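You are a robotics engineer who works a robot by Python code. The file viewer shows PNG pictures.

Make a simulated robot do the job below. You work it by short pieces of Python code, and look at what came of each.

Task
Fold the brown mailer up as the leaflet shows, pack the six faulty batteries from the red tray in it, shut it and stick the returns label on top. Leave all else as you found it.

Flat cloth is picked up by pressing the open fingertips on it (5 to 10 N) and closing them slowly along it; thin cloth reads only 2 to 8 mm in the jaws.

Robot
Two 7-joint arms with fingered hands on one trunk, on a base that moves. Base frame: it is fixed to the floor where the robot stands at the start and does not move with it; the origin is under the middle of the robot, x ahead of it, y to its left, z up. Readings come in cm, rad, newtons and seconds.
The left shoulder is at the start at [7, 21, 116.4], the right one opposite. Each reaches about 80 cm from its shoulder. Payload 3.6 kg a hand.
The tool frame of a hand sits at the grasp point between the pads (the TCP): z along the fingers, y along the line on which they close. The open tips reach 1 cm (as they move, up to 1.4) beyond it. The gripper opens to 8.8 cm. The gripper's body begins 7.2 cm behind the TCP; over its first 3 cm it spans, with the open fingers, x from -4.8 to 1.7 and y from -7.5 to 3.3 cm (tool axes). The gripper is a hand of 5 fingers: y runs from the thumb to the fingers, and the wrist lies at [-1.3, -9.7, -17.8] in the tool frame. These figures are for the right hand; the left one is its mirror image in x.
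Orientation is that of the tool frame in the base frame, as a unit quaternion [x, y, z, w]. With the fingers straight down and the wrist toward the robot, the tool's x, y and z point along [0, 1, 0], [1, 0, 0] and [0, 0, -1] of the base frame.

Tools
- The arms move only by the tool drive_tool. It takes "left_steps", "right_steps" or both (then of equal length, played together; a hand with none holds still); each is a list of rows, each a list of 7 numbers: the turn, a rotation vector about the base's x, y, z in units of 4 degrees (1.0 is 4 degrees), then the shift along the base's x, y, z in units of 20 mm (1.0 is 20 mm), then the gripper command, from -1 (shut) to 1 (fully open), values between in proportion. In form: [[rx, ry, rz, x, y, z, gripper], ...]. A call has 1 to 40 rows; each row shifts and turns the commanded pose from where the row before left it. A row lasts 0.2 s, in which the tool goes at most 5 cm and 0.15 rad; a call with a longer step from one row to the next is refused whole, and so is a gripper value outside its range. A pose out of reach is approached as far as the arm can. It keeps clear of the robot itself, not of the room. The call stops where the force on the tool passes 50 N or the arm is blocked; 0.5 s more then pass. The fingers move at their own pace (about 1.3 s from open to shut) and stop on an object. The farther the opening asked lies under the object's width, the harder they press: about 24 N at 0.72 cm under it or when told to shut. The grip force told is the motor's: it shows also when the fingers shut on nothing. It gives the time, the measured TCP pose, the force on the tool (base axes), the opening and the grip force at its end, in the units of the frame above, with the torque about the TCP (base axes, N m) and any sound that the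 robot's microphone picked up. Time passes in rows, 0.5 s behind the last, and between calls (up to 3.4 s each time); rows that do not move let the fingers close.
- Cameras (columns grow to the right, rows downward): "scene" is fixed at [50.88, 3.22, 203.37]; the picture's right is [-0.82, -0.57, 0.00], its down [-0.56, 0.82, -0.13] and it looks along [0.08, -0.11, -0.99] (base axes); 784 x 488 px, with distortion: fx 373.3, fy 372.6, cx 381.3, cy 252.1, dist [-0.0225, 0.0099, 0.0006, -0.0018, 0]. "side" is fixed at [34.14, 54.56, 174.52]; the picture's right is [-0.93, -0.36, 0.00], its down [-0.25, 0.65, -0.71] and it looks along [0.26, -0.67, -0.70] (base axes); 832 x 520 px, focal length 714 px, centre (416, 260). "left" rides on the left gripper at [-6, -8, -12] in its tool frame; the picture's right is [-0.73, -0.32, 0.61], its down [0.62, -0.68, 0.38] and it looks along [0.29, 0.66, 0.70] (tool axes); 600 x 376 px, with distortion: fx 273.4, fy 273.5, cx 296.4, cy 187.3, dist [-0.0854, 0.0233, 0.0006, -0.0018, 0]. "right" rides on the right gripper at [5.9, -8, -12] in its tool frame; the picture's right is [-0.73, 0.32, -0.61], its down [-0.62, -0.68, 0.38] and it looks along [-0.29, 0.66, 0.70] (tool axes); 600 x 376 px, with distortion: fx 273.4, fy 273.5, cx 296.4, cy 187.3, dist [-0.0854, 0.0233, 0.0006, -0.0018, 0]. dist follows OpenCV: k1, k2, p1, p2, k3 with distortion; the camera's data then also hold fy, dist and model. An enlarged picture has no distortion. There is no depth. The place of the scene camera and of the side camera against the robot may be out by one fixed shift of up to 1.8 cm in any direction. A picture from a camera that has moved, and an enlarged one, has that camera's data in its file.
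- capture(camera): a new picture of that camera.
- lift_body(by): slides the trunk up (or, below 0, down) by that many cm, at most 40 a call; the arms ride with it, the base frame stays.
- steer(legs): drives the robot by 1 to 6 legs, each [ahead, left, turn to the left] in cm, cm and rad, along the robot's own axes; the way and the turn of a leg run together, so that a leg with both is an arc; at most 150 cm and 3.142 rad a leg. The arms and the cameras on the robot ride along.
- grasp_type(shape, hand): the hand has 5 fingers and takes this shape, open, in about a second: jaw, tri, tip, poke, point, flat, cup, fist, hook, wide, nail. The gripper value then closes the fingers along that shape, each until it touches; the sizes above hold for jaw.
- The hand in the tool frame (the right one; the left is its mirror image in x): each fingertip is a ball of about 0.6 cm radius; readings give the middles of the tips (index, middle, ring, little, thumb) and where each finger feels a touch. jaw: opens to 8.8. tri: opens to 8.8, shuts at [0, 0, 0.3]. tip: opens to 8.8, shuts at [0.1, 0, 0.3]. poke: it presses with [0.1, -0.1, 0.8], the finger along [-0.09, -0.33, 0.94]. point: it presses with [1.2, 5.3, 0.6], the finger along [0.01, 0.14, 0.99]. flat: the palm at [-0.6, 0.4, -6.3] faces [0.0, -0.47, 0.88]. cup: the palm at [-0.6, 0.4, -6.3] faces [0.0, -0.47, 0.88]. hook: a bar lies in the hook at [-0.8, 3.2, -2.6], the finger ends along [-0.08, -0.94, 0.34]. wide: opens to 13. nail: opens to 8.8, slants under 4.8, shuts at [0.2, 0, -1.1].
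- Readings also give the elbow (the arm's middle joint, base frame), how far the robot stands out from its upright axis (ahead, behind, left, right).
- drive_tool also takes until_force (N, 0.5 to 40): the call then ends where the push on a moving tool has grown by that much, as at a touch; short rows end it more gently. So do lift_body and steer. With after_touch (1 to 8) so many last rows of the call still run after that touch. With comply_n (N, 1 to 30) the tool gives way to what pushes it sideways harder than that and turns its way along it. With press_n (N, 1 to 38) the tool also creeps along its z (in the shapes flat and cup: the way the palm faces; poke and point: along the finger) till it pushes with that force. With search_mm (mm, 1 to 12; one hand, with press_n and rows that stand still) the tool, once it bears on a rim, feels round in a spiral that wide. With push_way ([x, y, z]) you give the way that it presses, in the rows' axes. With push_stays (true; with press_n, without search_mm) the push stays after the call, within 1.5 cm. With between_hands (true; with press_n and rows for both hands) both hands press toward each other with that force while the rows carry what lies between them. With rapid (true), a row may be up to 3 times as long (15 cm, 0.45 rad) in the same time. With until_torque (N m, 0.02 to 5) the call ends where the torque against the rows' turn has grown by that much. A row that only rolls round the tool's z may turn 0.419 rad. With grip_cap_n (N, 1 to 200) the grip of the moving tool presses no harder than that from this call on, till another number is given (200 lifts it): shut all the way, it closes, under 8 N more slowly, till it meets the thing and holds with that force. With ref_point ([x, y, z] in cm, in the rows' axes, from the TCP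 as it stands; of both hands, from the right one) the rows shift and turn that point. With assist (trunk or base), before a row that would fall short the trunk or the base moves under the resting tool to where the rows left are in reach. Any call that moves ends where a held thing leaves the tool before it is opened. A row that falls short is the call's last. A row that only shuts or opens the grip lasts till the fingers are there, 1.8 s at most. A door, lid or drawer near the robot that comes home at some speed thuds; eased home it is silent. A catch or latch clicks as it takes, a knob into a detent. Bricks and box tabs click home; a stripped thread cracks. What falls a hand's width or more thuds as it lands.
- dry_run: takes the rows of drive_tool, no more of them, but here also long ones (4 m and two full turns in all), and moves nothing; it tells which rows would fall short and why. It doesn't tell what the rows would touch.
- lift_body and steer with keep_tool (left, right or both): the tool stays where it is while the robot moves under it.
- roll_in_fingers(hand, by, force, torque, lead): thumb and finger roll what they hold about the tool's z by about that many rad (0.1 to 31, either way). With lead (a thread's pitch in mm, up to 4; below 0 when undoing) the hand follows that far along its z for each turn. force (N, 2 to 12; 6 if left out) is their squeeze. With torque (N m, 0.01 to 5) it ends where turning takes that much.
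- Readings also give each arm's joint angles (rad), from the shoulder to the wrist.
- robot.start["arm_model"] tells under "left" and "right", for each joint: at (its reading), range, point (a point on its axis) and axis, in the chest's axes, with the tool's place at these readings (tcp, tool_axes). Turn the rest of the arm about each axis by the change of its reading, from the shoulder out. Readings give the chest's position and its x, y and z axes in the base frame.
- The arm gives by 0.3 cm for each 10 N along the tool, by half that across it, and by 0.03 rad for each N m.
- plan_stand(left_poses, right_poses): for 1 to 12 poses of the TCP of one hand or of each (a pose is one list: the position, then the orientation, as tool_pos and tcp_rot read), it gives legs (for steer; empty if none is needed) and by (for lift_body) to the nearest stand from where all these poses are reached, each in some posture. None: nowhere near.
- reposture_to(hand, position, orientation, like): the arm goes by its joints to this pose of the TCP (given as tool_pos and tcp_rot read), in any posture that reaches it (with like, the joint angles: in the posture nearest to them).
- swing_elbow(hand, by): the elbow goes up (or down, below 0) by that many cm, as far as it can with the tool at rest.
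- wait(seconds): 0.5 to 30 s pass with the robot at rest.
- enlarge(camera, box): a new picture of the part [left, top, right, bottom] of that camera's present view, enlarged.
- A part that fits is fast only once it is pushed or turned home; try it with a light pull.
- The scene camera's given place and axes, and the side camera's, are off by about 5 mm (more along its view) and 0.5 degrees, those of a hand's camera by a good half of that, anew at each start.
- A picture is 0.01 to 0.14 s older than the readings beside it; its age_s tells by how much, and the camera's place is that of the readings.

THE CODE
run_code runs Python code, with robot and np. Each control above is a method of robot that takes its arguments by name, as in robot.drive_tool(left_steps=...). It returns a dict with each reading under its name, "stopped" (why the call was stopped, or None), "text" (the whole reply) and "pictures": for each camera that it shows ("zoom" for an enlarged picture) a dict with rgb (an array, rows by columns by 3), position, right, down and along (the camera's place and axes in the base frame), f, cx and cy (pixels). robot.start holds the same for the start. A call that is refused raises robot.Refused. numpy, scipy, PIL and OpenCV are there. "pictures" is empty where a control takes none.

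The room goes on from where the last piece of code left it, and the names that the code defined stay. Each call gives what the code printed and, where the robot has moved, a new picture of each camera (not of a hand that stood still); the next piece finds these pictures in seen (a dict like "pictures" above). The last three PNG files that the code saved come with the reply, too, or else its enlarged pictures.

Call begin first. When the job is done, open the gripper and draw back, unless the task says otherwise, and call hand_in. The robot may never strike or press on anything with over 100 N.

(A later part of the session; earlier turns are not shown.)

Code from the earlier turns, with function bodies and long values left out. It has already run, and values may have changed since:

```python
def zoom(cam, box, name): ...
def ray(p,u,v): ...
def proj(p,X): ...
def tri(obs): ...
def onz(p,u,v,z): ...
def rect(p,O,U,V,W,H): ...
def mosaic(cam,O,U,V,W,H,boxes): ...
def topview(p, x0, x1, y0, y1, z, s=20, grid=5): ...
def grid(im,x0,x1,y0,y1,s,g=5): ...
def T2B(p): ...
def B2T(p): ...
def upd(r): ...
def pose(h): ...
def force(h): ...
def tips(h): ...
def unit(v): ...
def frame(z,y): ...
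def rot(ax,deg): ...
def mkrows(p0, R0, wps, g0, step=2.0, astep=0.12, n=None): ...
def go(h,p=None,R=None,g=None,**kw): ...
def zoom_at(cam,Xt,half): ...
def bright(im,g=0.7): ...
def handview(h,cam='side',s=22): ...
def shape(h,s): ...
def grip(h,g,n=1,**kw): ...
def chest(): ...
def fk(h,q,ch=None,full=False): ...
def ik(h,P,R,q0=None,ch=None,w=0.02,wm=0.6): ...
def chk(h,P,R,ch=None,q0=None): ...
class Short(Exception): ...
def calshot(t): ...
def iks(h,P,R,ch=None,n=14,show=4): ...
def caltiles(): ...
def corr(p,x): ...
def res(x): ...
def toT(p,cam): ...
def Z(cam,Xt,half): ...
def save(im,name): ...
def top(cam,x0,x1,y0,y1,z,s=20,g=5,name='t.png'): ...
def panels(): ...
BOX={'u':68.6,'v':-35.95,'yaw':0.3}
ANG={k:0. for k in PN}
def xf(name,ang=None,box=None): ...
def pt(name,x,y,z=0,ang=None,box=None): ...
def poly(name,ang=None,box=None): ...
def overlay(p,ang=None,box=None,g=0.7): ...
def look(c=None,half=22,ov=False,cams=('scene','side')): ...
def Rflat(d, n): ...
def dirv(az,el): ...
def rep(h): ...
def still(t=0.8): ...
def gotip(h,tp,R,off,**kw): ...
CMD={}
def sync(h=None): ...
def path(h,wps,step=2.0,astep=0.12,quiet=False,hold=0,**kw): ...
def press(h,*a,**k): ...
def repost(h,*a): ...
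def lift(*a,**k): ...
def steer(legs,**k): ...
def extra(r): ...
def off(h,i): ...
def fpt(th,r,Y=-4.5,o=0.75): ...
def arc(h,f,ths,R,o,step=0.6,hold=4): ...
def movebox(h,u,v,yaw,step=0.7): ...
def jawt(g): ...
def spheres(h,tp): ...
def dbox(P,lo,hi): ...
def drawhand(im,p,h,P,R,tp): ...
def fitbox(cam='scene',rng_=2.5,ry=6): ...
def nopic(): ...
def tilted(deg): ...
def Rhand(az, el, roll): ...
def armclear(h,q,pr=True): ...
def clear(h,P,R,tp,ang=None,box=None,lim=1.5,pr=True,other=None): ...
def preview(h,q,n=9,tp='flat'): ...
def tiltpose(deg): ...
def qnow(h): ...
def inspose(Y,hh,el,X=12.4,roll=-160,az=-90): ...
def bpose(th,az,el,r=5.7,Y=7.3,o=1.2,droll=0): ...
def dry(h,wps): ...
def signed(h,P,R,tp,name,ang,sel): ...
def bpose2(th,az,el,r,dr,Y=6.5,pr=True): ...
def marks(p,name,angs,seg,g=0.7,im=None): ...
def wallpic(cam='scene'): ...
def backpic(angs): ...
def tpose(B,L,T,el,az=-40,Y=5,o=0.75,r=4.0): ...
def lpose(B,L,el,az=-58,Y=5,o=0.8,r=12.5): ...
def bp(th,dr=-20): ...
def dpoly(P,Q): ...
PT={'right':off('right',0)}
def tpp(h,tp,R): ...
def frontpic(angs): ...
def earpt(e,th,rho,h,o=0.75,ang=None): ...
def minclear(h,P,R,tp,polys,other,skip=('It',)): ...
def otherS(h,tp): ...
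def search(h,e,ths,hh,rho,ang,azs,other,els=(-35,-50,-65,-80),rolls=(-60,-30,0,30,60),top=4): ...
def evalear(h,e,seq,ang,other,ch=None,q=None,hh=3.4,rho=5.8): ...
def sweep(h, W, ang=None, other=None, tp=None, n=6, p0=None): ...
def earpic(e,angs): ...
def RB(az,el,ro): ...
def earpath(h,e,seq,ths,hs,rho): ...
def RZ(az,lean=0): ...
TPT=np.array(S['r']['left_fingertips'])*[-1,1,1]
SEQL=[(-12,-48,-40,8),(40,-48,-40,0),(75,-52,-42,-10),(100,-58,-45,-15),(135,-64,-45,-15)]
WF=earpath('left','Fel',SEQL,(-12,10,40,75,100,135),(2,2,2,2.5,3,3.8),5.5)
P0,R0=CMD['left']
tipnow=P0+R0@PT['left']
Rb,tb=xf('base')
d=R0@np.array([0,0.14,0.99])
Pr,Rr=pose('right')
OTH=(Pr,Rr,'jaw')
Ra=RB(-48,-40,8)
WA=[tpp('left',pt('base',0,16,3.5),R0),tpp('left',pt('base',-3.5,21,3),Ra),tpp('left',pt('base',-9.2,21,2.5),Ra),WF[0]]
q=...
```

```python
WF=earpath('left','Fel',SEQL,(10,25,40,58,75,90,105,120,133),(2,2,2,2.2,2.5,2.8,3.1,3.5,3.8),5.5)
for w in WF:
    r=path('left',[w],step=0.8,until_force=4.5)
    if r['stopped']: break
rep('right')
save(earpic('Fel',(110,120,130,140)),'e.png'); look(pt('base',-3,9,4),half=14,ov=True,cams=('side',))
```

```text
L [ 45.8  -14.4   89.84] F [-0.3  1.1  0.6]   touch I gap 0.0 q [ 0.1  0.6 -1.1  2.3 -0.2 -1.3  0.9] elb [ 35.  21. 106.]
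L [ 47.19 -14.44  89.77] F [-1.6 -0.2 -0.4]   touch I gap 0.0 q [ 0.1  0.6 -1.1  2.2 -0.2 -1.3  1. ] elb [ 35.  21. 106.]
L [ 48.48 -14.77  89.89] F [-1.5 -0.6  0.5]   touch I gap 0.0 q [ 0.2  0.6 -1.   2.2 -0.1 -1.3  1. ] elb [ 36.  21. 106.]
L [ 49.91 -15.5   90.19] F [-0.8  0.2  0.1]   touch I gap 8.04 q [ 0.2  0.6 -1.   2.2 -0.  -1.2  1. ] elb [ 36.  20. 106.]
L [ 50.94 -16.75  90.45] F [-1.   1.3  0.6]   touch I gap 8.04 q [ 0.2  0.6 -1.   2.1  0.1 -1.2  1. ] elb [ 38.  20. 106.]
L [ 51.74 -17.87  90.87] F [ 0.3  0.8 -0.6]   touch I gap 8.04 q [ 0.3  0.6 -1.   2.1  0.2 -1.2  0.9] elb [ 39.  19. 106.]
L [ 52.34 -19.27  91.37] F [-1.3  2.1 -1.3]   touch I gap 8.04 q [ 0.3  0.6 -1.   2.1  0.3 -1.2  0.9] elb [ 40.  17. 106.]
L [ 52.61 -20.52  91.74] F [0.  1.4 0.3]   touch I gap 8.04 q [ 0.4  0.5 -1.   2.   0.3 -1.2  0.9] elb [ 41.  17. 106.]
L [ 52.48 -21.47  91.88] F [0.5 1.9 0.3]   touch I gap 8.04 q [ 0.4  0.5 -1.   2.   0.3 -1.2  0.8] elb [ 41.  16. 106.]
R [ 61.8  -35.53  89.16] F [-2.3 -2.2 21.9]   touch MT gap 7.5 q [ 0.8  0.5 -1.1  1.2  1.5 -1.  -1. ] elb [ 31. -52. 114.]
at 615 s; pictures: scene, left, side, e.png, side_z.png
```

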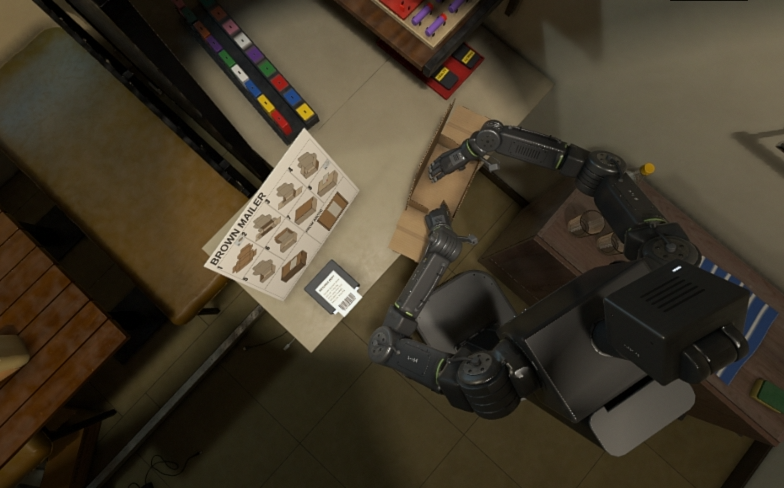

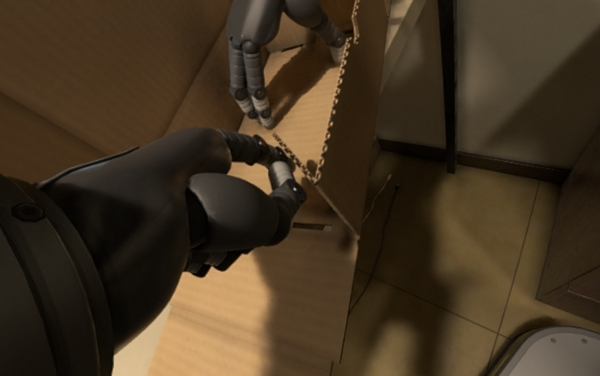

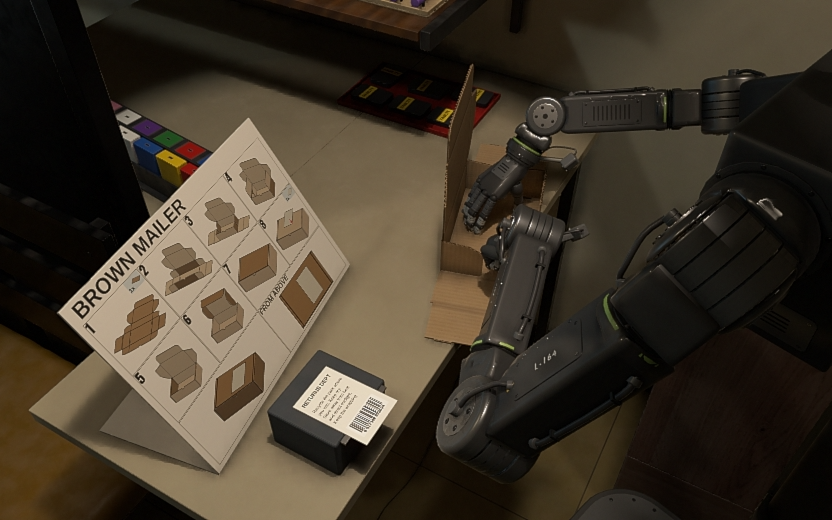

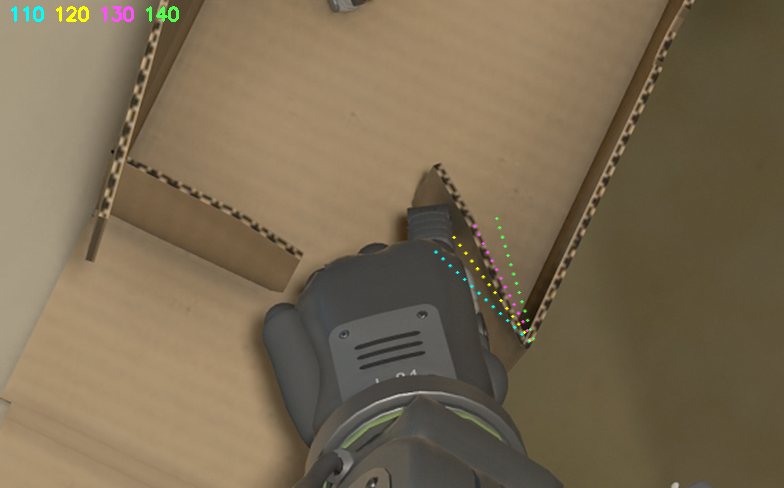

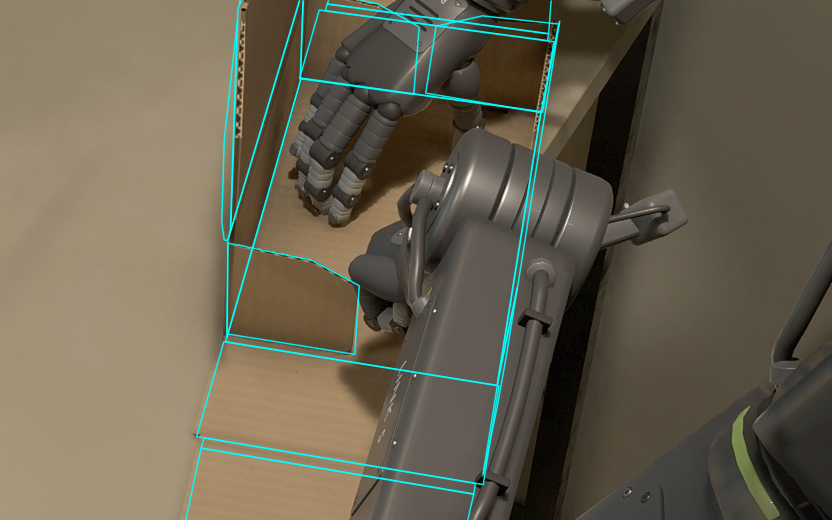

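```python
W=earpath('left','Fel',SEQL,(138,),(3.8,),5.5)
path('left',W,step=0.6,until_force=4.5)
save(earpic('Fel',(110,120,130,140)),'e0.png')
W=earpath('left','Fel',SEQL,(120,100,85,68),(3.5,3,2.8,2.6),5.5)
path('left',W,step=0.8,hold=2)
save(earpic('Fel',(80,90,100)),'e.png')
```

```text
L [ 52.32 -21.85  92.  ] F [ 0.9 -0.3  0. ]   touch I gap 8.04 q [ 0.4  0.5 -1.   2.   0.3 -1.2  0.8] elb [ 41.  15. 106.]
L [ 50.77 -16.14  90.6 ] F [-0.9  0.3 -0.7]  mean [ 0.19 -0.26 -0.67]  gap 0.0 q [ 0.2  0.6 -1.   2.2  0.  -1.2  1. ] elb [ 37.  20. 106.]
at 621 s; pictures: scene, left, side, e0.png, e.png
```

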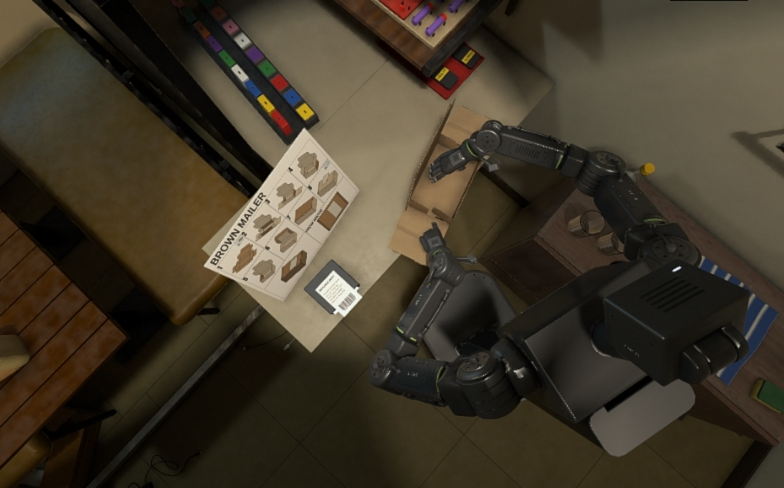

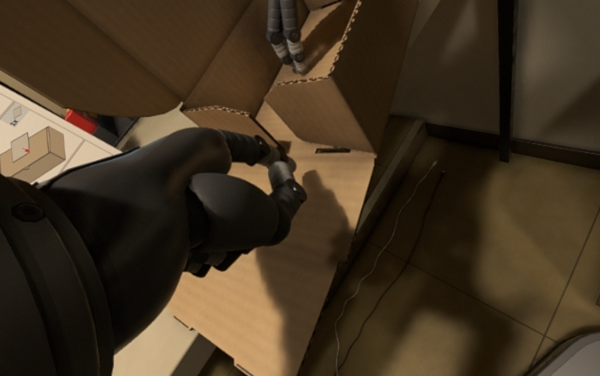

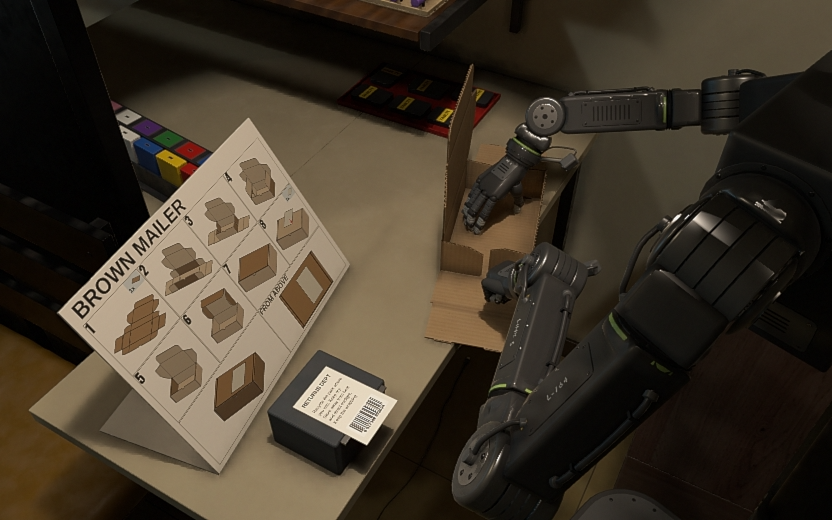

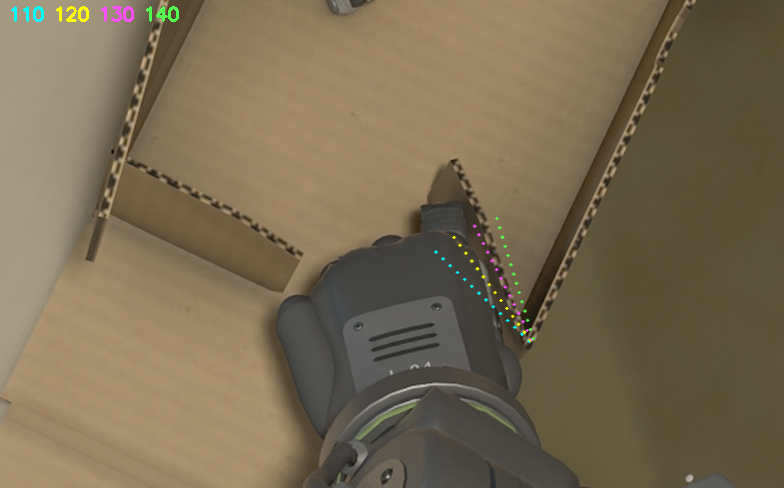

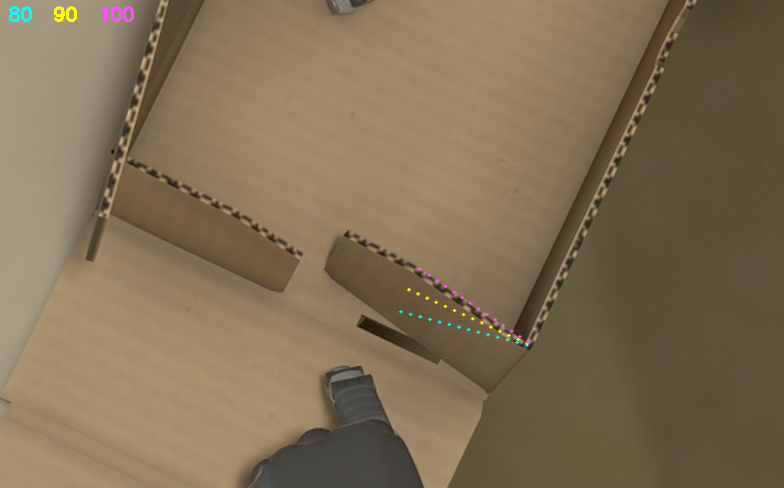

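```python
ANG['Fel']=98
Rn=RB(-58,-66,-10)
P0,R0=CMD['left']
W=[(P0+[0,0,6.5],R0,None),tpp('left',earpt('Fel',104,5.8,9.5,o=-0.9)[0],Rn),tpp('left',earpt('Fel',106,5.8,5.2,o=-0.9)[0],Rn),tpp('left',earpt('Fel',94,5.8,5.2,o=-0.75)[0],Rn)]
sweep('left',W,other=OTH)
q=qnow('left')
for w in W: q=chk('left',w[0],w[1],q0=q)
dry('left',W); nopic()
```

```text
seg 0 
 seg 1 
 seg 2 Fel:0.9/It
 seg 3 Fel:-0.4/It
left err 0.01 minmarg 0.14 j6 q [ 1.16  0.76 -1.85  2.33  0.27 -1.27  1.65] elb [ 52.  19. 121.] wr [ 43.  -8. 114.]
left err 0.00 minmarg 0.30 j6 q [ 1.52  0.49 -1.91  1.95  1.16 -1.11  1.32] elb [ 56.  10. 129.] wr [ 53. -17. 120.]
left err 0.00 minmarg 0.36 j6 q [ 1.44  0.46 -1.95  1.88  1.07 -1.06  1.33] elb [ 56.   9. 127.] wr [ 53. -18. 115.]
left err 0.00 minmarg 0.36 j6 q [ 1.45  0.5  -1.96  1.91  1.06 -1.05  1.32] elb [ 56.  11. 127.] wr [ 53. -16. 115.]
every row is in reach
left fingertips at the last pose, as now bent (base frame): [[52.9, -30.5, 93.5], [51.8, -26.4, 100.0], [52.6, -25.4, 100.3], [53.4, -24.7, 100.6], [51.7, -29.6, 96.6]]
at 623 s; pictures: scene, side, n.png
```

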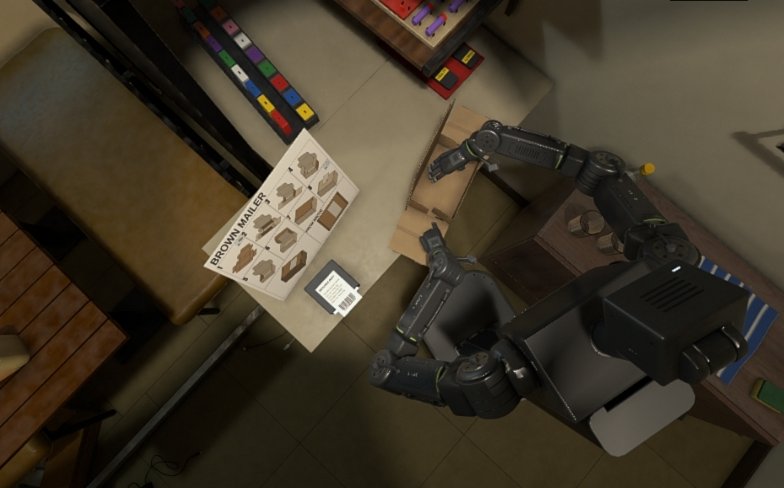

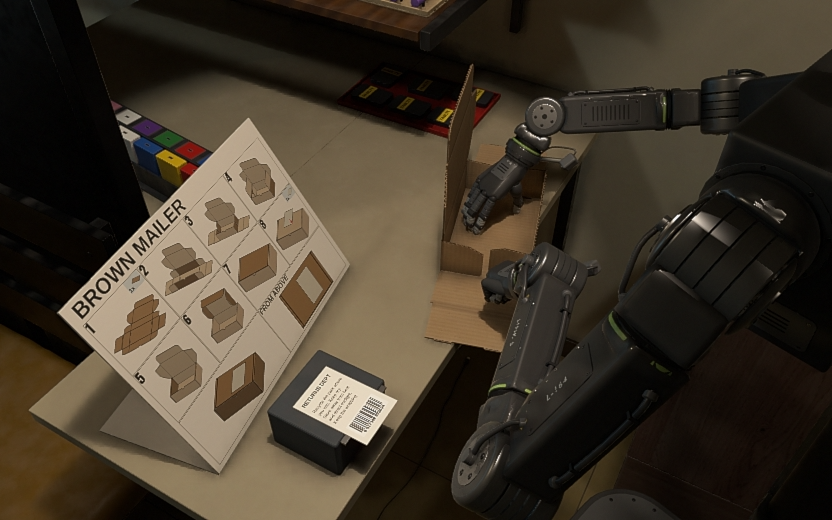

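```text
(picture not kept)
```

```python
W[0]=(P0+[1.0,0,6.0],RB(-55,-56,-8),None)
sweep('left',W,other=OTH)
path('left',W[:2],step=1.5)
path('left',W[2:3],step=0.8,until_force=3)
path('left',[tpp('left',earpt('Fel',92,5.8,5.2,o=-0.75)[0],Rn)],step=0.4,until_force=3)
path('left',[tpp('left',earpt('Fel',99,5.8,5.4,o=-0.75)[0],Rn),tpp('left',earpt('Fel',99,5.8,10,o=-0.75)[0],Rn),tpp('left',pt('base',-1,19,9),Rn)],step=1.2,hold=1)
save(earpic('Fel',(80,90,100)),'e.png')
```

```text
seg 0 
 seg 1 
 seg 2 Fel:0.9/It
 seg 3 Fel:-0.4/It
L [ 53.02 -20.86  99.75] F [-0.2 -0.4 -0.1]   gap 0.0 q [ 1.2  0.5 -1.5  2.   1.  -1.4  1.2] elb [ 54.  12. 121.]
L [ 53.   -21.03  95.43] F [-0.5 -0.4 -0.3]   gap 0.0 q [ 1.3  0.5 -1.7  1.9  1.  -1.2  1.3] elb [ 55.  11. 122.]
L [ 53.15 -19.37  95.21] F [ 0.1  0.2 -0.6]   gap 0.0 q [ 1.3  0.5 -1.8  1.9  1.  -1.2  1.3] elb [ 54.  12. 123.]
L [ 51.68 -11.07  98.91] F [ 0.5 -0.3 -0.1]   gap 0.0 q [ 1.4  0.8 -1.9  2.2  1.  -1.2  1.3] elb [ 53.  20. 128.]
at 634 s; pictures: scene, left, side, e.png
```

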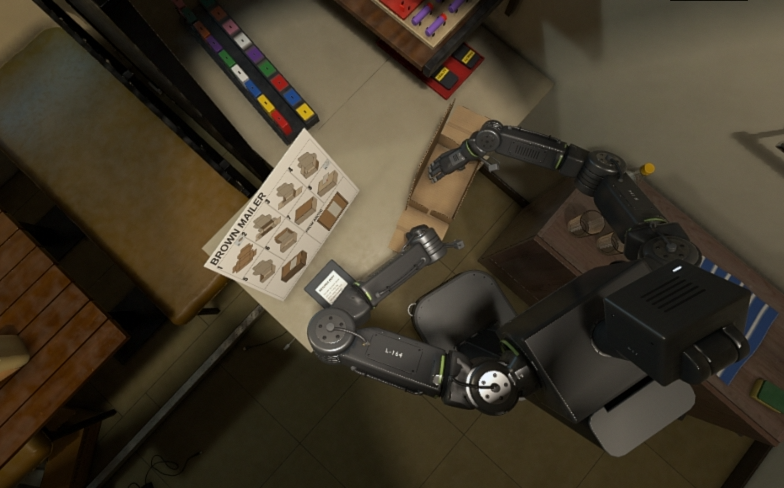

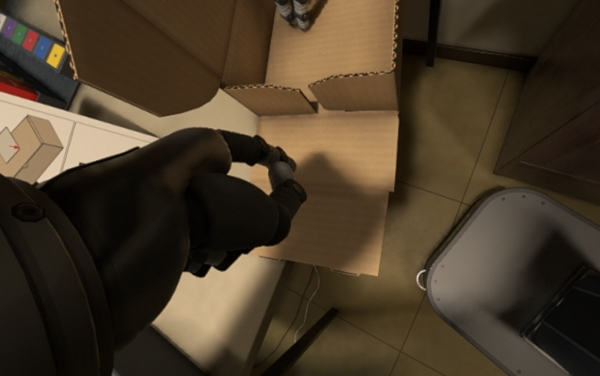

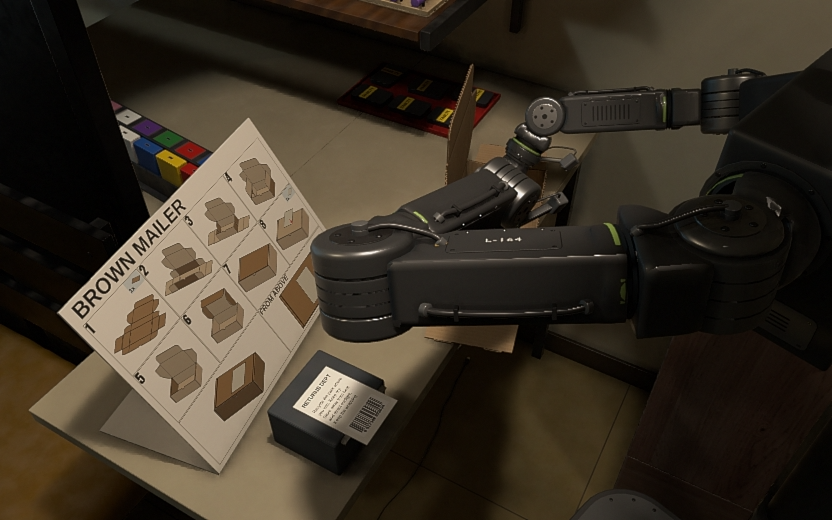

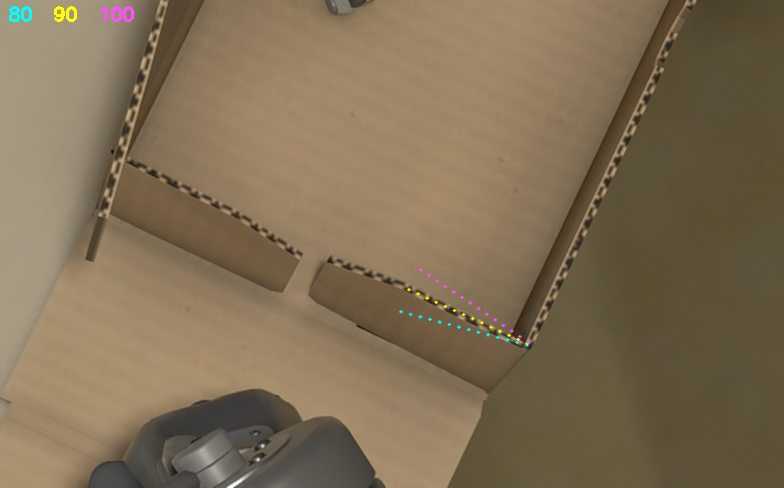

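```python
ANG['Fel']=91
Rn2=RB(-40,-48,-5)
W=[tpp('left',pt('base',2.5,15.5,15),Rn2),tpp('left',pt('base',8.4,15.5,15),Rn2)]
sweep('left',W,other=OTH)
q=qnow('left')
for w in W: q=chk('left',w[0],w[1],q0=q)
p=Z('scene',pt('base',7,10,16),12); save(overlay(p),'a.png')
p=Z('scene',pt('base',7,-10,16),12); save(overlay(p),'b.png')
```

```text
seg 0 
 seg 1 Dl:-0.5/I
left err 0.00 minmarg 0.19 j4 q [ 1.84  0.63 -2.24  2.32  0.73 -1.12  1.94] elb [ 55.  15. 137.] wr [ 48.  -9. 122.]
left err 0.00 minmarg 0.30 j3 q [ 1.86  0.71 -2.27  2.18  0.79 -0.97  1.75] elb [ 54.  18. 137.] wr [ 53.  -8. 122.]
at 636 s; pictures: a.png, b.png
```

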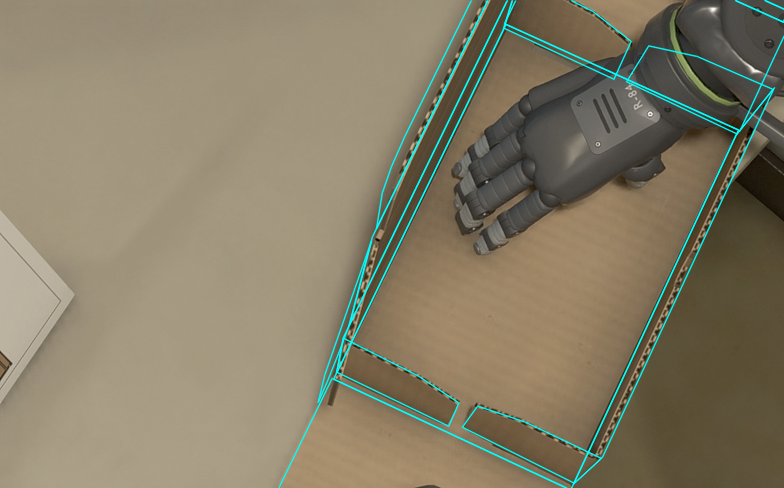

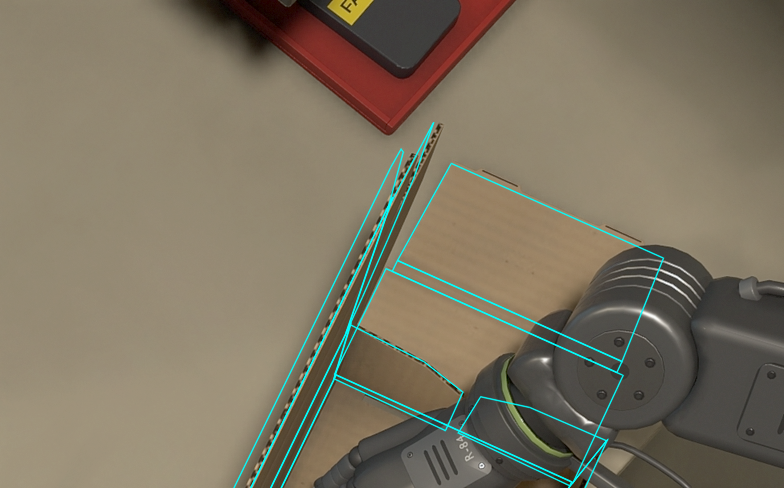

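```python
W=[tpp('left',pt('base',3.5,15.8,15),Rn2),tpp('left',pt('base',8.8,15.8,15),Rn2)]
path('left',W[:1],step=1.5)
path('left',W[1:],step=0.6,until_force=3)
p=Z('scene',pt('base',7,10,16),12); save(overlay(p),'a0.png')
path('left',[tpp('left',pt('base',4.5,17,14.5),Rn2)],step=0.8,hold=2)
p=Z('scene',pt('base',7,10,16),12); save(overlay(p),'a.png')
p=Z('scene',pt('base',7,-10,16),12); save(overlay(p),'b.png')
```

```text
L [ 55.8  -13.82 103.39] F [-0.2  0.1 -1.1]   gap 0.0 q [ 1.5  0.8 -1.9  2.3  0.7 -1.3  1.7] elb [ 54.  19. 130.]
L [ 60.81 -12.24 103.32] F [-0.3  0.2 -0.3]   touch I gap 8.06 q [ 1.6  0.8 -1.9  2.2  0.8 -1.1  1.5] elb [ 53.  21. 130.]
L [ 56.3  -12.25 102.86] F [ 0.3 -0.2 -0.3]  mean [-0.36  0.05  0.16]  gap 8.06 q [ 1.5  0.8 -1.9  2.3  0.7 -1.2  1.7] elb [ 53.  20. 129.]
at 645 s; pictures: scene, left, side, a0.png, a.png, b.png
```

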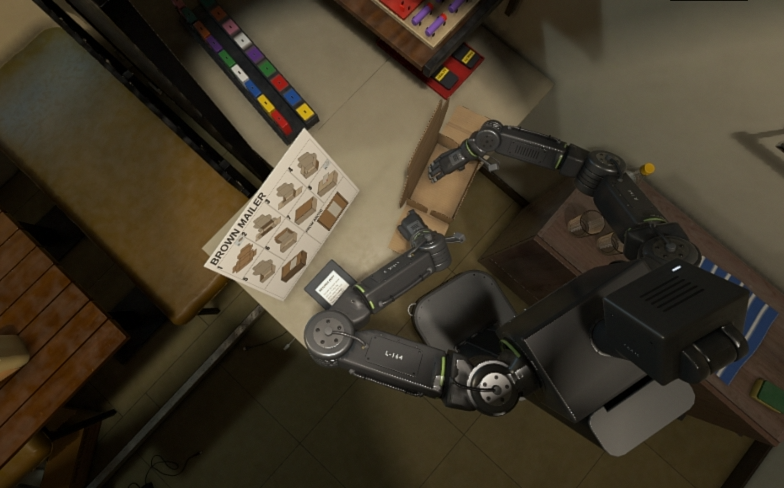

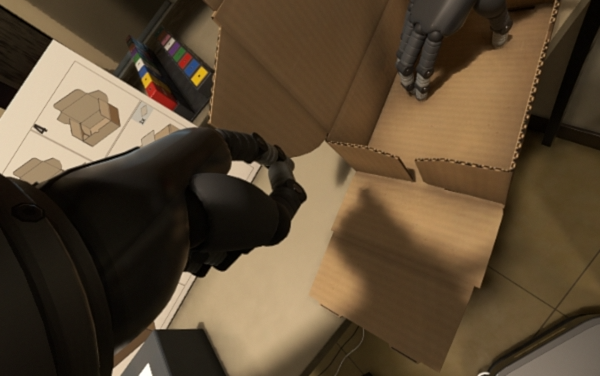

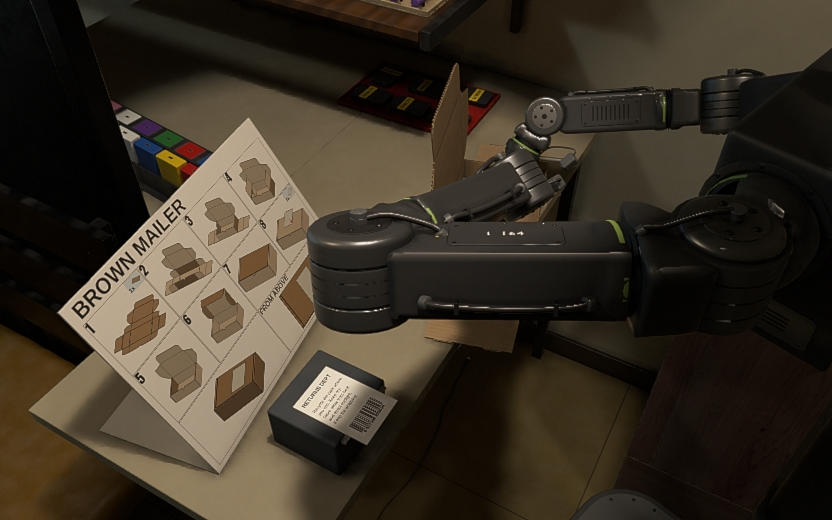

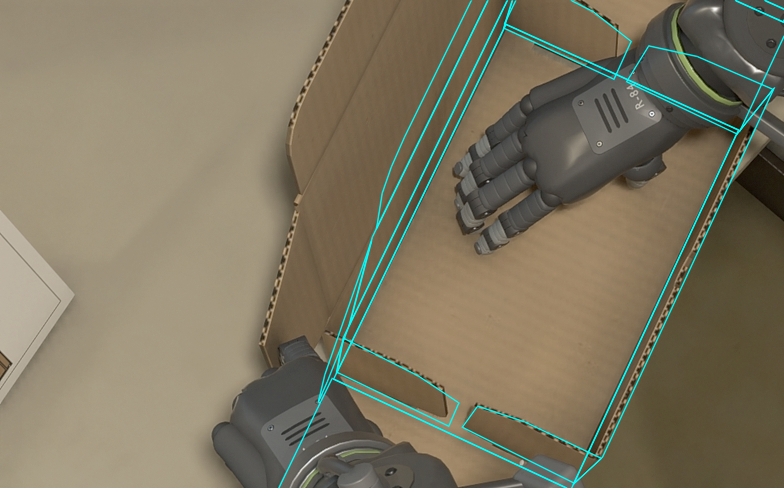

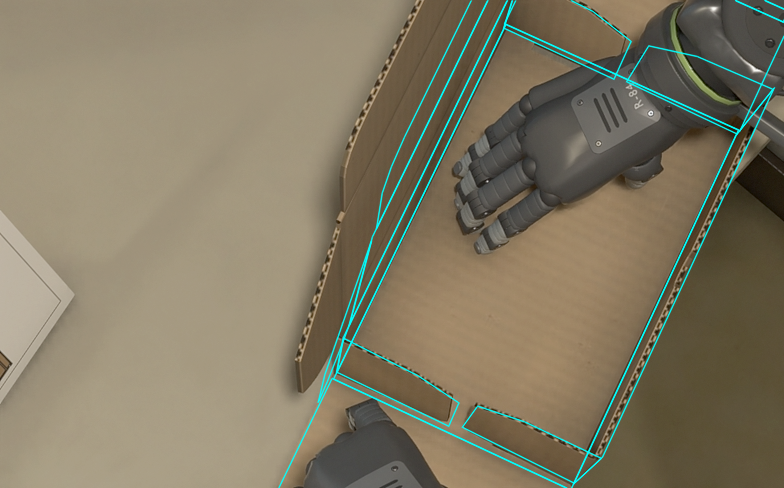

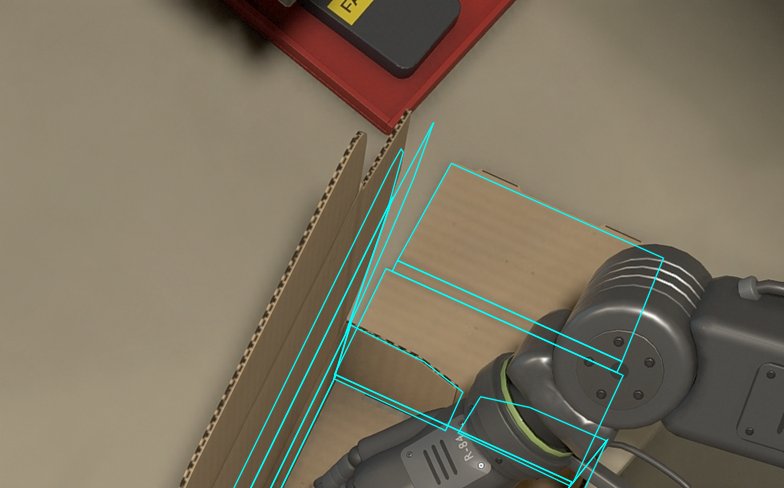

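```python
ANG.update(B=87.5,L=-2.5,Dl=8,T=-1)
def spt(side,th,rho,X,o=0.75,ang=None):
    a=dict(ANG if ang is None else ang); a['S'+side]=th; sy=1 if side=='l' else -1
    return pt('S'+side,X,sy*(11.88+rho),-o,a),a
q=np.array([0.1,0.6,-1.2,2.3,-0.3,-1.3,0.9])
for az in (-30,-45,-60):
  for el in (0,-12,-24):
    for ro in (0,40,-40):
        tp,a=spt('l',0,5.5,-5.8,o=1.2)
        w=tpp('left',tp,RB(az,el,ro))
        qq,er,m=ik('left',w[0],w[1],q)
        if er<0.1:
            print(az,el,ro,'marg %.2f j%d'%(m.min(),m.argmin()+1),fk('left',qq,None,True)[2][3].round(0),end=''); clear('left',w[0],w[1],TPT,a,other=OTH,lim=1.0)
save(overlay(Z('scene',pt('base',7,10,16),12)),'a.png')
```

```text
-30 0 0 marg 0.30 j6 [ 24.  16. 102.]    Sl:-0.4/I Pl:0.1/I Il:0.3/L
-30 0 40 marg 0.30 j6 [ 21.  14. 102.]    Sl:-0.4/I Il:0.7/R
-30 0 -40 marg 0.29 j7 [ 23.  16. 102.]    Sl:-0.5/I Pl:-0.7/I Il:-0.3/I
-30 -12 0 marg 0.30 j6 [ 25.  18. 102.]    Sl:-0.6/I Pl:0.4/I Il:-0.1/L
-30 -12 40 marg 0.30 j6 [ 21.  15. 102.]    Sl:-0.4/I Il:0.6/M
-30 -12 -40 marg 0.65 j7 [ 19.  16. 103.]    Sl:-0.4/I Pl:-0.4/I Il:0.0/I
-30 -24 0 marg 0.30 j6 [ 24.  17. 102.]    Sl:-0.7/I Pl:0.7/I Il:0.3/R
-30 -24 40 marg 0.30 j6 [ 20.  14. 102.]    Sl:-0.5/I Pl:0.8/Tt Il:0.8/M
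-30 -24 -40 marg 0.53 j6 [ 21.  17. 103.]    Sl:-0.5/I Pl:-0.1/I Il:0.3/I
-45 0 0 marg 0.40 j6 [ 30.  21. 104.]    Sl:-0.4/I Pl:-0.2/I Il:-0.9/L
-45 0 40 marg 0.30 j6 [ 29.  20. 104.]    Sl:-0.5/I Pl:0.5/I Il:-0.4/R
-45 0 -40 marg 0.17 j7 [ 29.  20. 104.]    Sl:-0.3/I Pl:-0.7/I Il:-0.4/I
-45 -12 0 marg 0.46 j6 [ 31.  22. 105.]    Sl:-0.6/I Pl:0.3/I Il:-0.6/L
-45 -12 40 marg 0.30 j6 [ 31.  21. 104.]    Sl:-0.4/I Pl:0.6/Tt Il:-0.2/M
-45 -12 -40 marg 0.67 j7 [ 18.  19. 104.]    Sl:-0.3/I Pl:-0.4/I Il:-0.4/palm
-45 -24 0 marg 0.41 j6 [ 31.  23. 105.]    Sl:-0.7/I Pl:0.3/Tt Il:-0.7/R
-45 -24 40 marg 0.30 j6 [ 30.  21. 104.]    Sl:-0.5/I Pl:0.3/Tt Il:0.3/Tt
-45 -24 -40 marg 0.52 j4 [ 22.  21. 104.]    Sl:-0.5/I Pl:-0.1/I Il:-0.4/L
-60 0 0 marg 0.71 j6 [ 31.  24. 106.]    Sl:-0.4/I Pl:-0.3/I Il:-0.9/L
-60 0 40 marg 0.37 j6 [ 36.  23. 107.]    Sl:-0.6/I Pl:-0.0/I Il:-0.7/M
-60 0 -40 marg 0.75 j1 [ 20.  19. 103.]    Sl:-0.3/I Pl:-0.7/I Il:-0.7/palm
-60 -12 0 marg 0.61 j4 [ 33.  25. 108.]    Sl:-0.6/I Pl:0.1/Tt Il:-0.6/Rt
-60 -12 40 marg 0.50 j6 [ 36.  24. 108.]    Sl:-0.4/I Pl:0.2/Tt Il:-0.2/M
-60 -12 -40 marg 0.70 j4 [ 20.  21. 104.]    Sl:-0.3/I Pl:-0.4/I Il:-1.1/palm
-60 -24 0 marg 0.47 j4 [ 34.  25. 108.]    Sl:-0.7/I Pl:-0.3/Tt Il:-0.7/M
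-60 -24 40 marg 0.43 j4 [ 37.  24. 108.]    Sl:-0.5/I Pl:-0.3/Tt Il:-0.4/Tt
-60 -24 -40 marg 0.53 j4 [ 25.  24. 106.]    Sl:-0.5/I Pl:-0.2/Tt Il:-0.7/M
at 647 s; pictures: a.png
```

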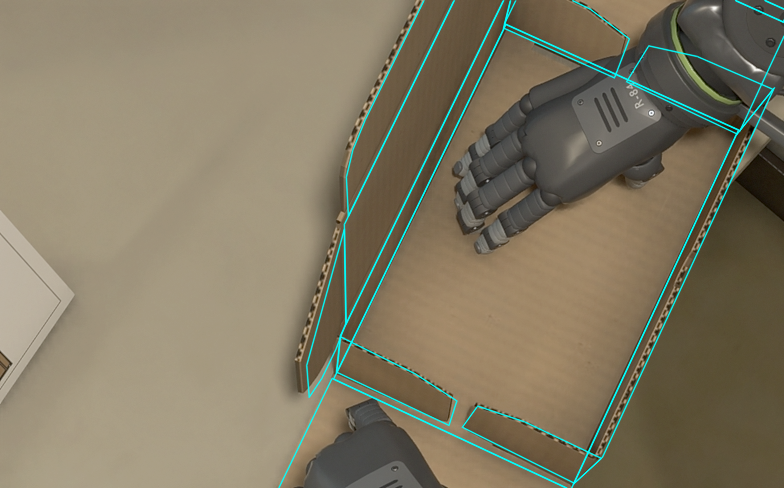

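```python
for az in (-20,-35,-50):
  for el in (0,15,30):
    for ro in (0,-40,-80,40):
        tp,a=spt('l',0,5.2,-5.8,o=1.2)
        w=tpp('left',tp,RB(az,el,ro))
        qq,er,m=ik('left',w[0],w[1],q)
        o=clear('left',w[0],w[1],TPT,a,other=OTH,pr=False)
        mn=min(o[k][0] for k in ('Sl','Pl','Il','table','base','F'))
        if er<0.1 and mn>-0.15:
            pts=fk('left',qq,None,True)[2]
            print(az,el,ro,'marg %.2f j%d'%(m.min(),m.argmin()+1),qq.round(1),pts[3].round(0),pts[5].round(0),end=''); clear('left',w[0],w[1],TPT,a,other=OTH,lim=1.0)
```

```text
-20 15 -80 marg 0.20 j6 [-0.2 -0.2 -0.5  0.9  0.4  1.2  0.8] [ 20.   2. 101.] [ 29. -14.  79.]    Sl:0.5/It Pl:0.8/I Il:0.8/I
-20 15 40 marg 0.23 j6 [-0.4 -0.2 -0.5  1.2 -2.4 -1.2  1.6] [ 16.   3. 102.] [ 28. -16.  84.]    Sl:-0.1/I
-35 0 -80 marg 0.36 j2 [-0.5 -0.  -0.4  1.4  0.2  0.6  1. ] [ 13.   8. 103.] [30. -8. 85.]    Sl:0.4/I Pl:0.3/I Il:0.1/I
-35 15 -80 marg 0.36 j6 [-0.3 -0.  -0.5  1.   0.3  1.1  1. ] [ 20.   7. 101.] [31. -8. 79.]    Sl:0.5/It Pl:0.8/I Il:0.8/I
-35 15 40 marg 0.29 j6 [-0.3  0.2 -0.8  1.4 -2.2 -1.1  1.6] [ 20.  12. 101.] [ 29. -10.  84.]    Sl:-0.1/I Il:0.6/R
-35 30 0 marg 0.08 j6 [-0.2  0.  -0.6  0.9 -2.6 -1.3  2.7] [ 22.   7. 101.] [32. -9. 77.]    Sl:-0.0/I Pl:0.3/I Il:0.7/I
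-35 30 40 marg 0.04 j6 [-0.2 -0.  -0.6  0.9 -2.6 -1.4  2. ] [ 21.   5. 101.] [ 30. -11.  78.]    Sl:0.3/I
-50 0 -80 marg 0.60 j2 [-0.4  0.2 -0.5  1.5  0.1  0.5  1.3] [ 17.  14. 103.] [33. -3. 85.]    Sl:0.4/I Pl:0.3/I Il:0.1/I
-50 15 -80 marg 0.41 j6 [-0.2  0.2 -0.6  1.1  0.2  1.   1.2] [ 23.  12. 101.] [34. -3. 79.]    Sl:0.5/It Pl:0.8/I Il:0.8/I
-50 30 0 marg 0.15 j6 [-0.1  0.2 -0.9  1.  -2.5 -1.3  2.8] [ 26.  11. 101.] [35. -4. 77.]    Sl:-0.0/I Pl:-0.0/I Il:0.0/I
-50 30 40 marg 0.14 j6 [-0.2  0.2 -0.7  1.  -2.6 -1.3  2.1] [ 23.  11. 101.] [33. -6. 78.]    Sl:0.3/I Pl:0.8/I Il:0.1/L
at 647 s; pictures: none, as the robot has not moved
```

```python
SEQS=[(0,-28,6,-78),(30,-32,0,-72),(60,-38,-10,-60),(92,-42,-18,-50)]
def sidepath(h,side,seq,ths,rho,Xs,o=0.75):
    T=np.array(seq,float); W=[]
    for t,X in zip(ths,np.broadcast_to(Xs,len(ths))):
        az,el,ro=[np.interp(t,T[:,0],T[:,i]) for i in (1,2,3)]
        W.append(tpp(h,spt(side,t,rho,X,o)[0],RB(az,el,ro)))
    return W
Rs=RB(*SEQS[0][1:])
WA=[tpp('left',pt('base',0,19,9),RB(-45,-40,-15)),tpp('left',pt('base',-7,21,6),RB(-42,-22,-45)),tpp('left',pt('base',-10.5,19,3),RB(-32,0,-72)),tpp('left',pt('base',-10,18.5,-1.5),Rs),tpp('left',pt('base',-5.8,17.1,-1.5),Rs)]
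sweep('left',WA,other=OTH)
q=qnow('left')
for w in WA: q=chk('left',w[0],w[1],q0=q)
ths=(0,15,30,45,60,75,92)
WS=sidepath('left','l',SEQS,ths,5.2,np.linspace(-5.8,-4.8,7))
for t,w in zip(ths,WS):
    q=chk('left',w[0],w[1],q0=q); a=dict(ANG); a['Sl']=t; clear('left',w[0],w[1],TPT,a,other=OTH,lim=1.0)
dry('left',WA+WS); nopic()
```

```text
seg 0 
 seg 1 
 seg 2 
 seg 3 
 seg 4 Sl:0.8/It Pl:0.7/I Il:0.6/I
left err 0.00 minmarg 0.11 j4 q [ 1.47  0.8  -2.27  2.4   0.13 -1.21  2.13] elb [ 53.  20. 127.] wr [ 43.  -4. 113.]
left err 0.00 minmarg 0.24 j4 q [ 0.08  0.85 -1.37  2.28 -0.85 -1.12  2.3 ] elb [ 34.  26. 109.] wr [ 31.  -2. 103.]
left err 2.34 minmarg 0.00 j7 q [-0.16  0.46 -1.27  1.78 -1.57 -1.18  3.  ] elb [ 25.  18. 103.] wr [24. -9. 92.]
left err 6.53 minmarg 0.00 j7 q [-0.14  0.35 -1.25  1.62 -1.57 -1.22  3.  ] elb [ 25.  15. 102.] wr [ 25. -11.  90.]
left err 6.44 minmarg 0.00 j7 q [-0.17  0.32 -1.07  1.62 -1.57 -1.04  3.  ] elb [ 24.  15. 102.] wr [ 29. -12.  90.]
left err 6.14 minmarg 0.00 j7 q [-0.17  0.33 -1.07  1.64 -1.57 -1.05  3.  ] elb [ 24.  15. 102.] wr [ 29. -12.  90.]
    Sl:0.0/I Pl:-0.0/I Il:-0.2/I
left err 4.36 minmarg 0.00 j7 q [-0.19  0.36 -1.05  1.69 -1.57 -1.    3.  ] elb [ 24.  16. 102.] wr [ 29. -10.  91.]
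    Sl:0.0/It Pl:0.4/I Il:0.5/I
left err 2.57 minmarg 0.00 j7 q [-0.2   0.39 -1.03  1.73 -1.57 -0.94  3.  ] elb [ 24.  17. 102.] wr [ 30. -10.  91.]
    Sl:0.0/It Pl:0.7/I Il:0.9/I
left err 0.01 minmarg 0.03 j7 q [-0.22  0.43 -0.99  1.77 -1.57 -0.84  2.98] elb [ 24.  18. 103.] wr [31. -8. 92.]
    Sl:0.0/It Pl:0.9/I
left err 0.00 minmarg 0.36 j7 q [-0.19  0.48 -0.99  1.91 -1.3  -0.8   2.65] elb [ 25.  19. 103.] wr [32. -8. 95.]
    Sl:0.0/It
left err 0.00 minmarg 0.53 j4 q [-0.14  0.51 -1.02  1.98 -1.07 -0.83  2.39] elb [ 27.  20. 103.] wr [33. -8. 98.]
    Sl:0.0/It
left err 0.00 minmarg 0.47 j4 q [-0.04  0.52 -1.06  2.04 -0.83 -0.9   2.16] elb [ 30.  19. 103.] wr [ 35.  -9. 100.]
    Fel:0.3/It Sl:0.0/It
left hand would fall short: row 3, 4, 5, 6, 7, 8 (row 3: joint 7 at its end (1 is at the shoulder); short by 1.5 cm and 0.14 rad; another posture of the arm reaches the last pose; with assist the robot looks for a place from which the rows are in reach)
left fingertips at the last pose, as now bent (base frame): [[49.8, -28.9, 93.1], [43.7, -24.0, 93.7], [43.7, -22.8, 93.0], [43.8, -21.9, 92.5], [46.8, -27.4, 94.4]]
at 649 s; pictures: scene, side, n.png
```

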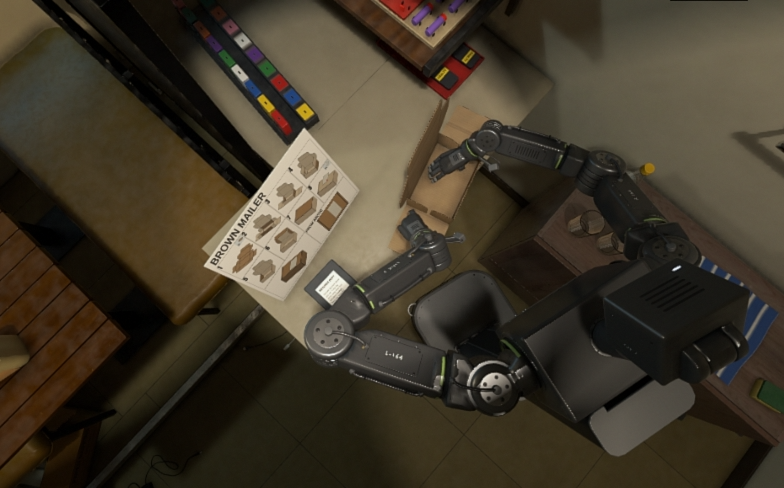

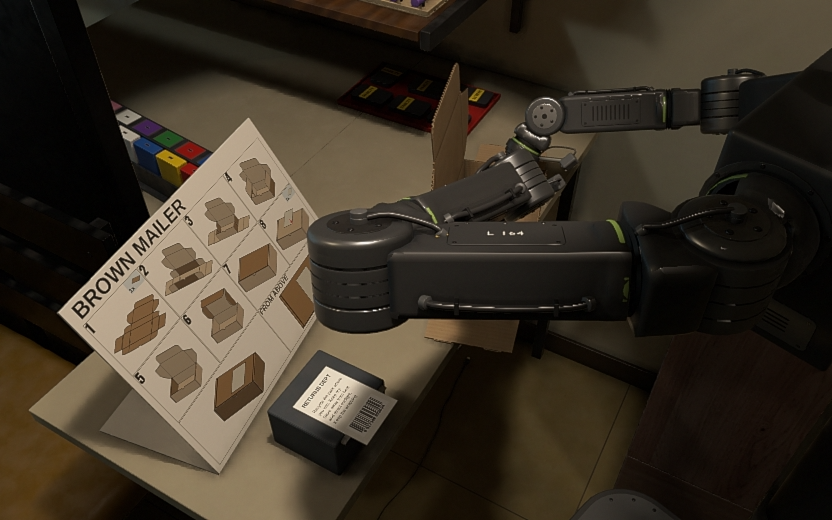

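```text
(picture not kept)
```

```python
SEQS=[(0,-30,12,28),(30,-34,2,12),(60,-40,-10,-5),(92,-44,-20,-15)]
Rs=RB(*SEQS[0][1:])
WA=[tpp('left',pt('base',0,18,8),RB(-45,-40,-5)),tpp('left',pt('base',-7,20,4.5),RB(-42,-22,5)),tpp('left',pt('base',-10.5,19,2),RB(-34,0,20)),tpp('left',pt('base',-10,18.5,-2.0),Rs),tpp('left',pt('base',-5.8,17.1,-2.0),Rs)]
sweep('left',WA,other=OTH)
q=qnow('left')
for w in WA: q=chk('left',w[0],w[1],q0=q)
WS=sidepath('left','l',SEQS,ths,5.2,np.linspace(-5.8,-4.8,7))
for t,w in zip(ths,WS):
    q=chk('left',w[0],w[1],q0=q); a=dict(ANG); a['Sl']=t; clear('left',w[0],w[1],TPT,a,other=OTH,lim=1.0)
dry('left',WA+WS); nopic()
```

```text
seg 0 
 seg 1 
 seg 2 
 seg 3 
 seg 4 Sl:0.2/I Il:0.9/L
left err 0.01 minmarg 0.16 j4 q [ 1.48  0.72 -2.28  2.35  0.16 -1.23  1.99] elb [ 54.  18. 127.] wr [ 43.  -5. 113.]
left err 0.00 minmarg 0.24 j4 q [-0.18  0.68 -1.04  2.28 -0.78 -1.12  1.15] elb [ 28.  24. 106.] wr [ 32.  -5. 104.]
left err 0.00 minmarg 0.30 j6 q [-0.36  0.39 -1.03  1.83 -1.65 -1.11  1.42] elb [ 20.  18. 103.] wr [24. -9. 93.]
left err 0.00 minmarg 0.30 j6 q [-0.44  0.07 -0.72  1.37 -2.26 -1.12  1.77] elb [ 15.  10. 103.] wr [ 24. -11.  85.]
left err 0.00 minmarg 0.37 j6 q [-0.36  0.07 -0.68  1.36 -2.22 -1.04  1.77] elb [ 17.  10. 102.] wr [ 28. -11.  85.]
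left err 0.00 minmarg 0.40 j6 q [-0.39  0.08 -0.67  1.43 -2.21 -1.01  1.73] elb [ 17.  10. 102.] wr [ 28. -11.  86.]
    Sl:-0.6/I Il:0.7/R
left err 0.00 minmarg 0.53 j2 q [-0.45  0.13 -0.65  1.61 -2.08 -0.84  1.72] elb [ 16.  12. 103.] wr [ 29. -10.  89.]
    Sl:-0.6/I Pl:0.4/I Il:0.5/L
left err 0.00 minmarg 0.54 j2 q [-0.5   0.14 -0.61  1.77 -1.93 -0.67  1.68] elb [ 14.  13. 103.] wr [30. -9. 92.]
    Sl:-0.6/I Pl:-0.2/I Il:0.2/I
left err 0.00 minmarg 0.53 j2 q [-0.55  0.13 -0.55  1.91 -1.62 -0.5   1.48] elb [ 13.  13. 104.] wr [31. -8. 95.]
    Sl:-0.5/I Pl:-0.6/I Il:-0.7/I
left err 0.00 minmarg 0.49 j4 q [-0.48  0.23 -0.61  2.02 -1.13 -0.57  1.24] elb [ 16.  15. 103.] wr [33. -8. 98.]
    Sl:0.0/It Pl:0.1/I Il:-0.0/I
left err 0.00 minmarg 0.43 j4 q [-0.4   0.28 -0.67  2.08 -0.86 -0.68  1.11] elb [ 19.  16. 103.] wr [ 34.  -9. 101.]
    Sl:0.0/It Pl:0.7/I Il:0.8/I
left err 0.00 minmarg 0.39 j4 q [-0.31  0.3  -0.7   2.12 -0.62 -0.8   1.02] elb [ 21.  16. 102.] wr [ 36. -10. 103.]
    Fel:0.3/It Sl:0.0/It
every row is in reach
left fingertips at the last pose, as now bent (base frame): [[49.8, -28.9, 93.2], [44.7, -23.2, 94.8], [45.0, -21.9, 94.8], [45.4, -20.9, 94.9], [46.8, -27.3, 94.4]]
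at 651 s; pictures: scene, side, n.png
```

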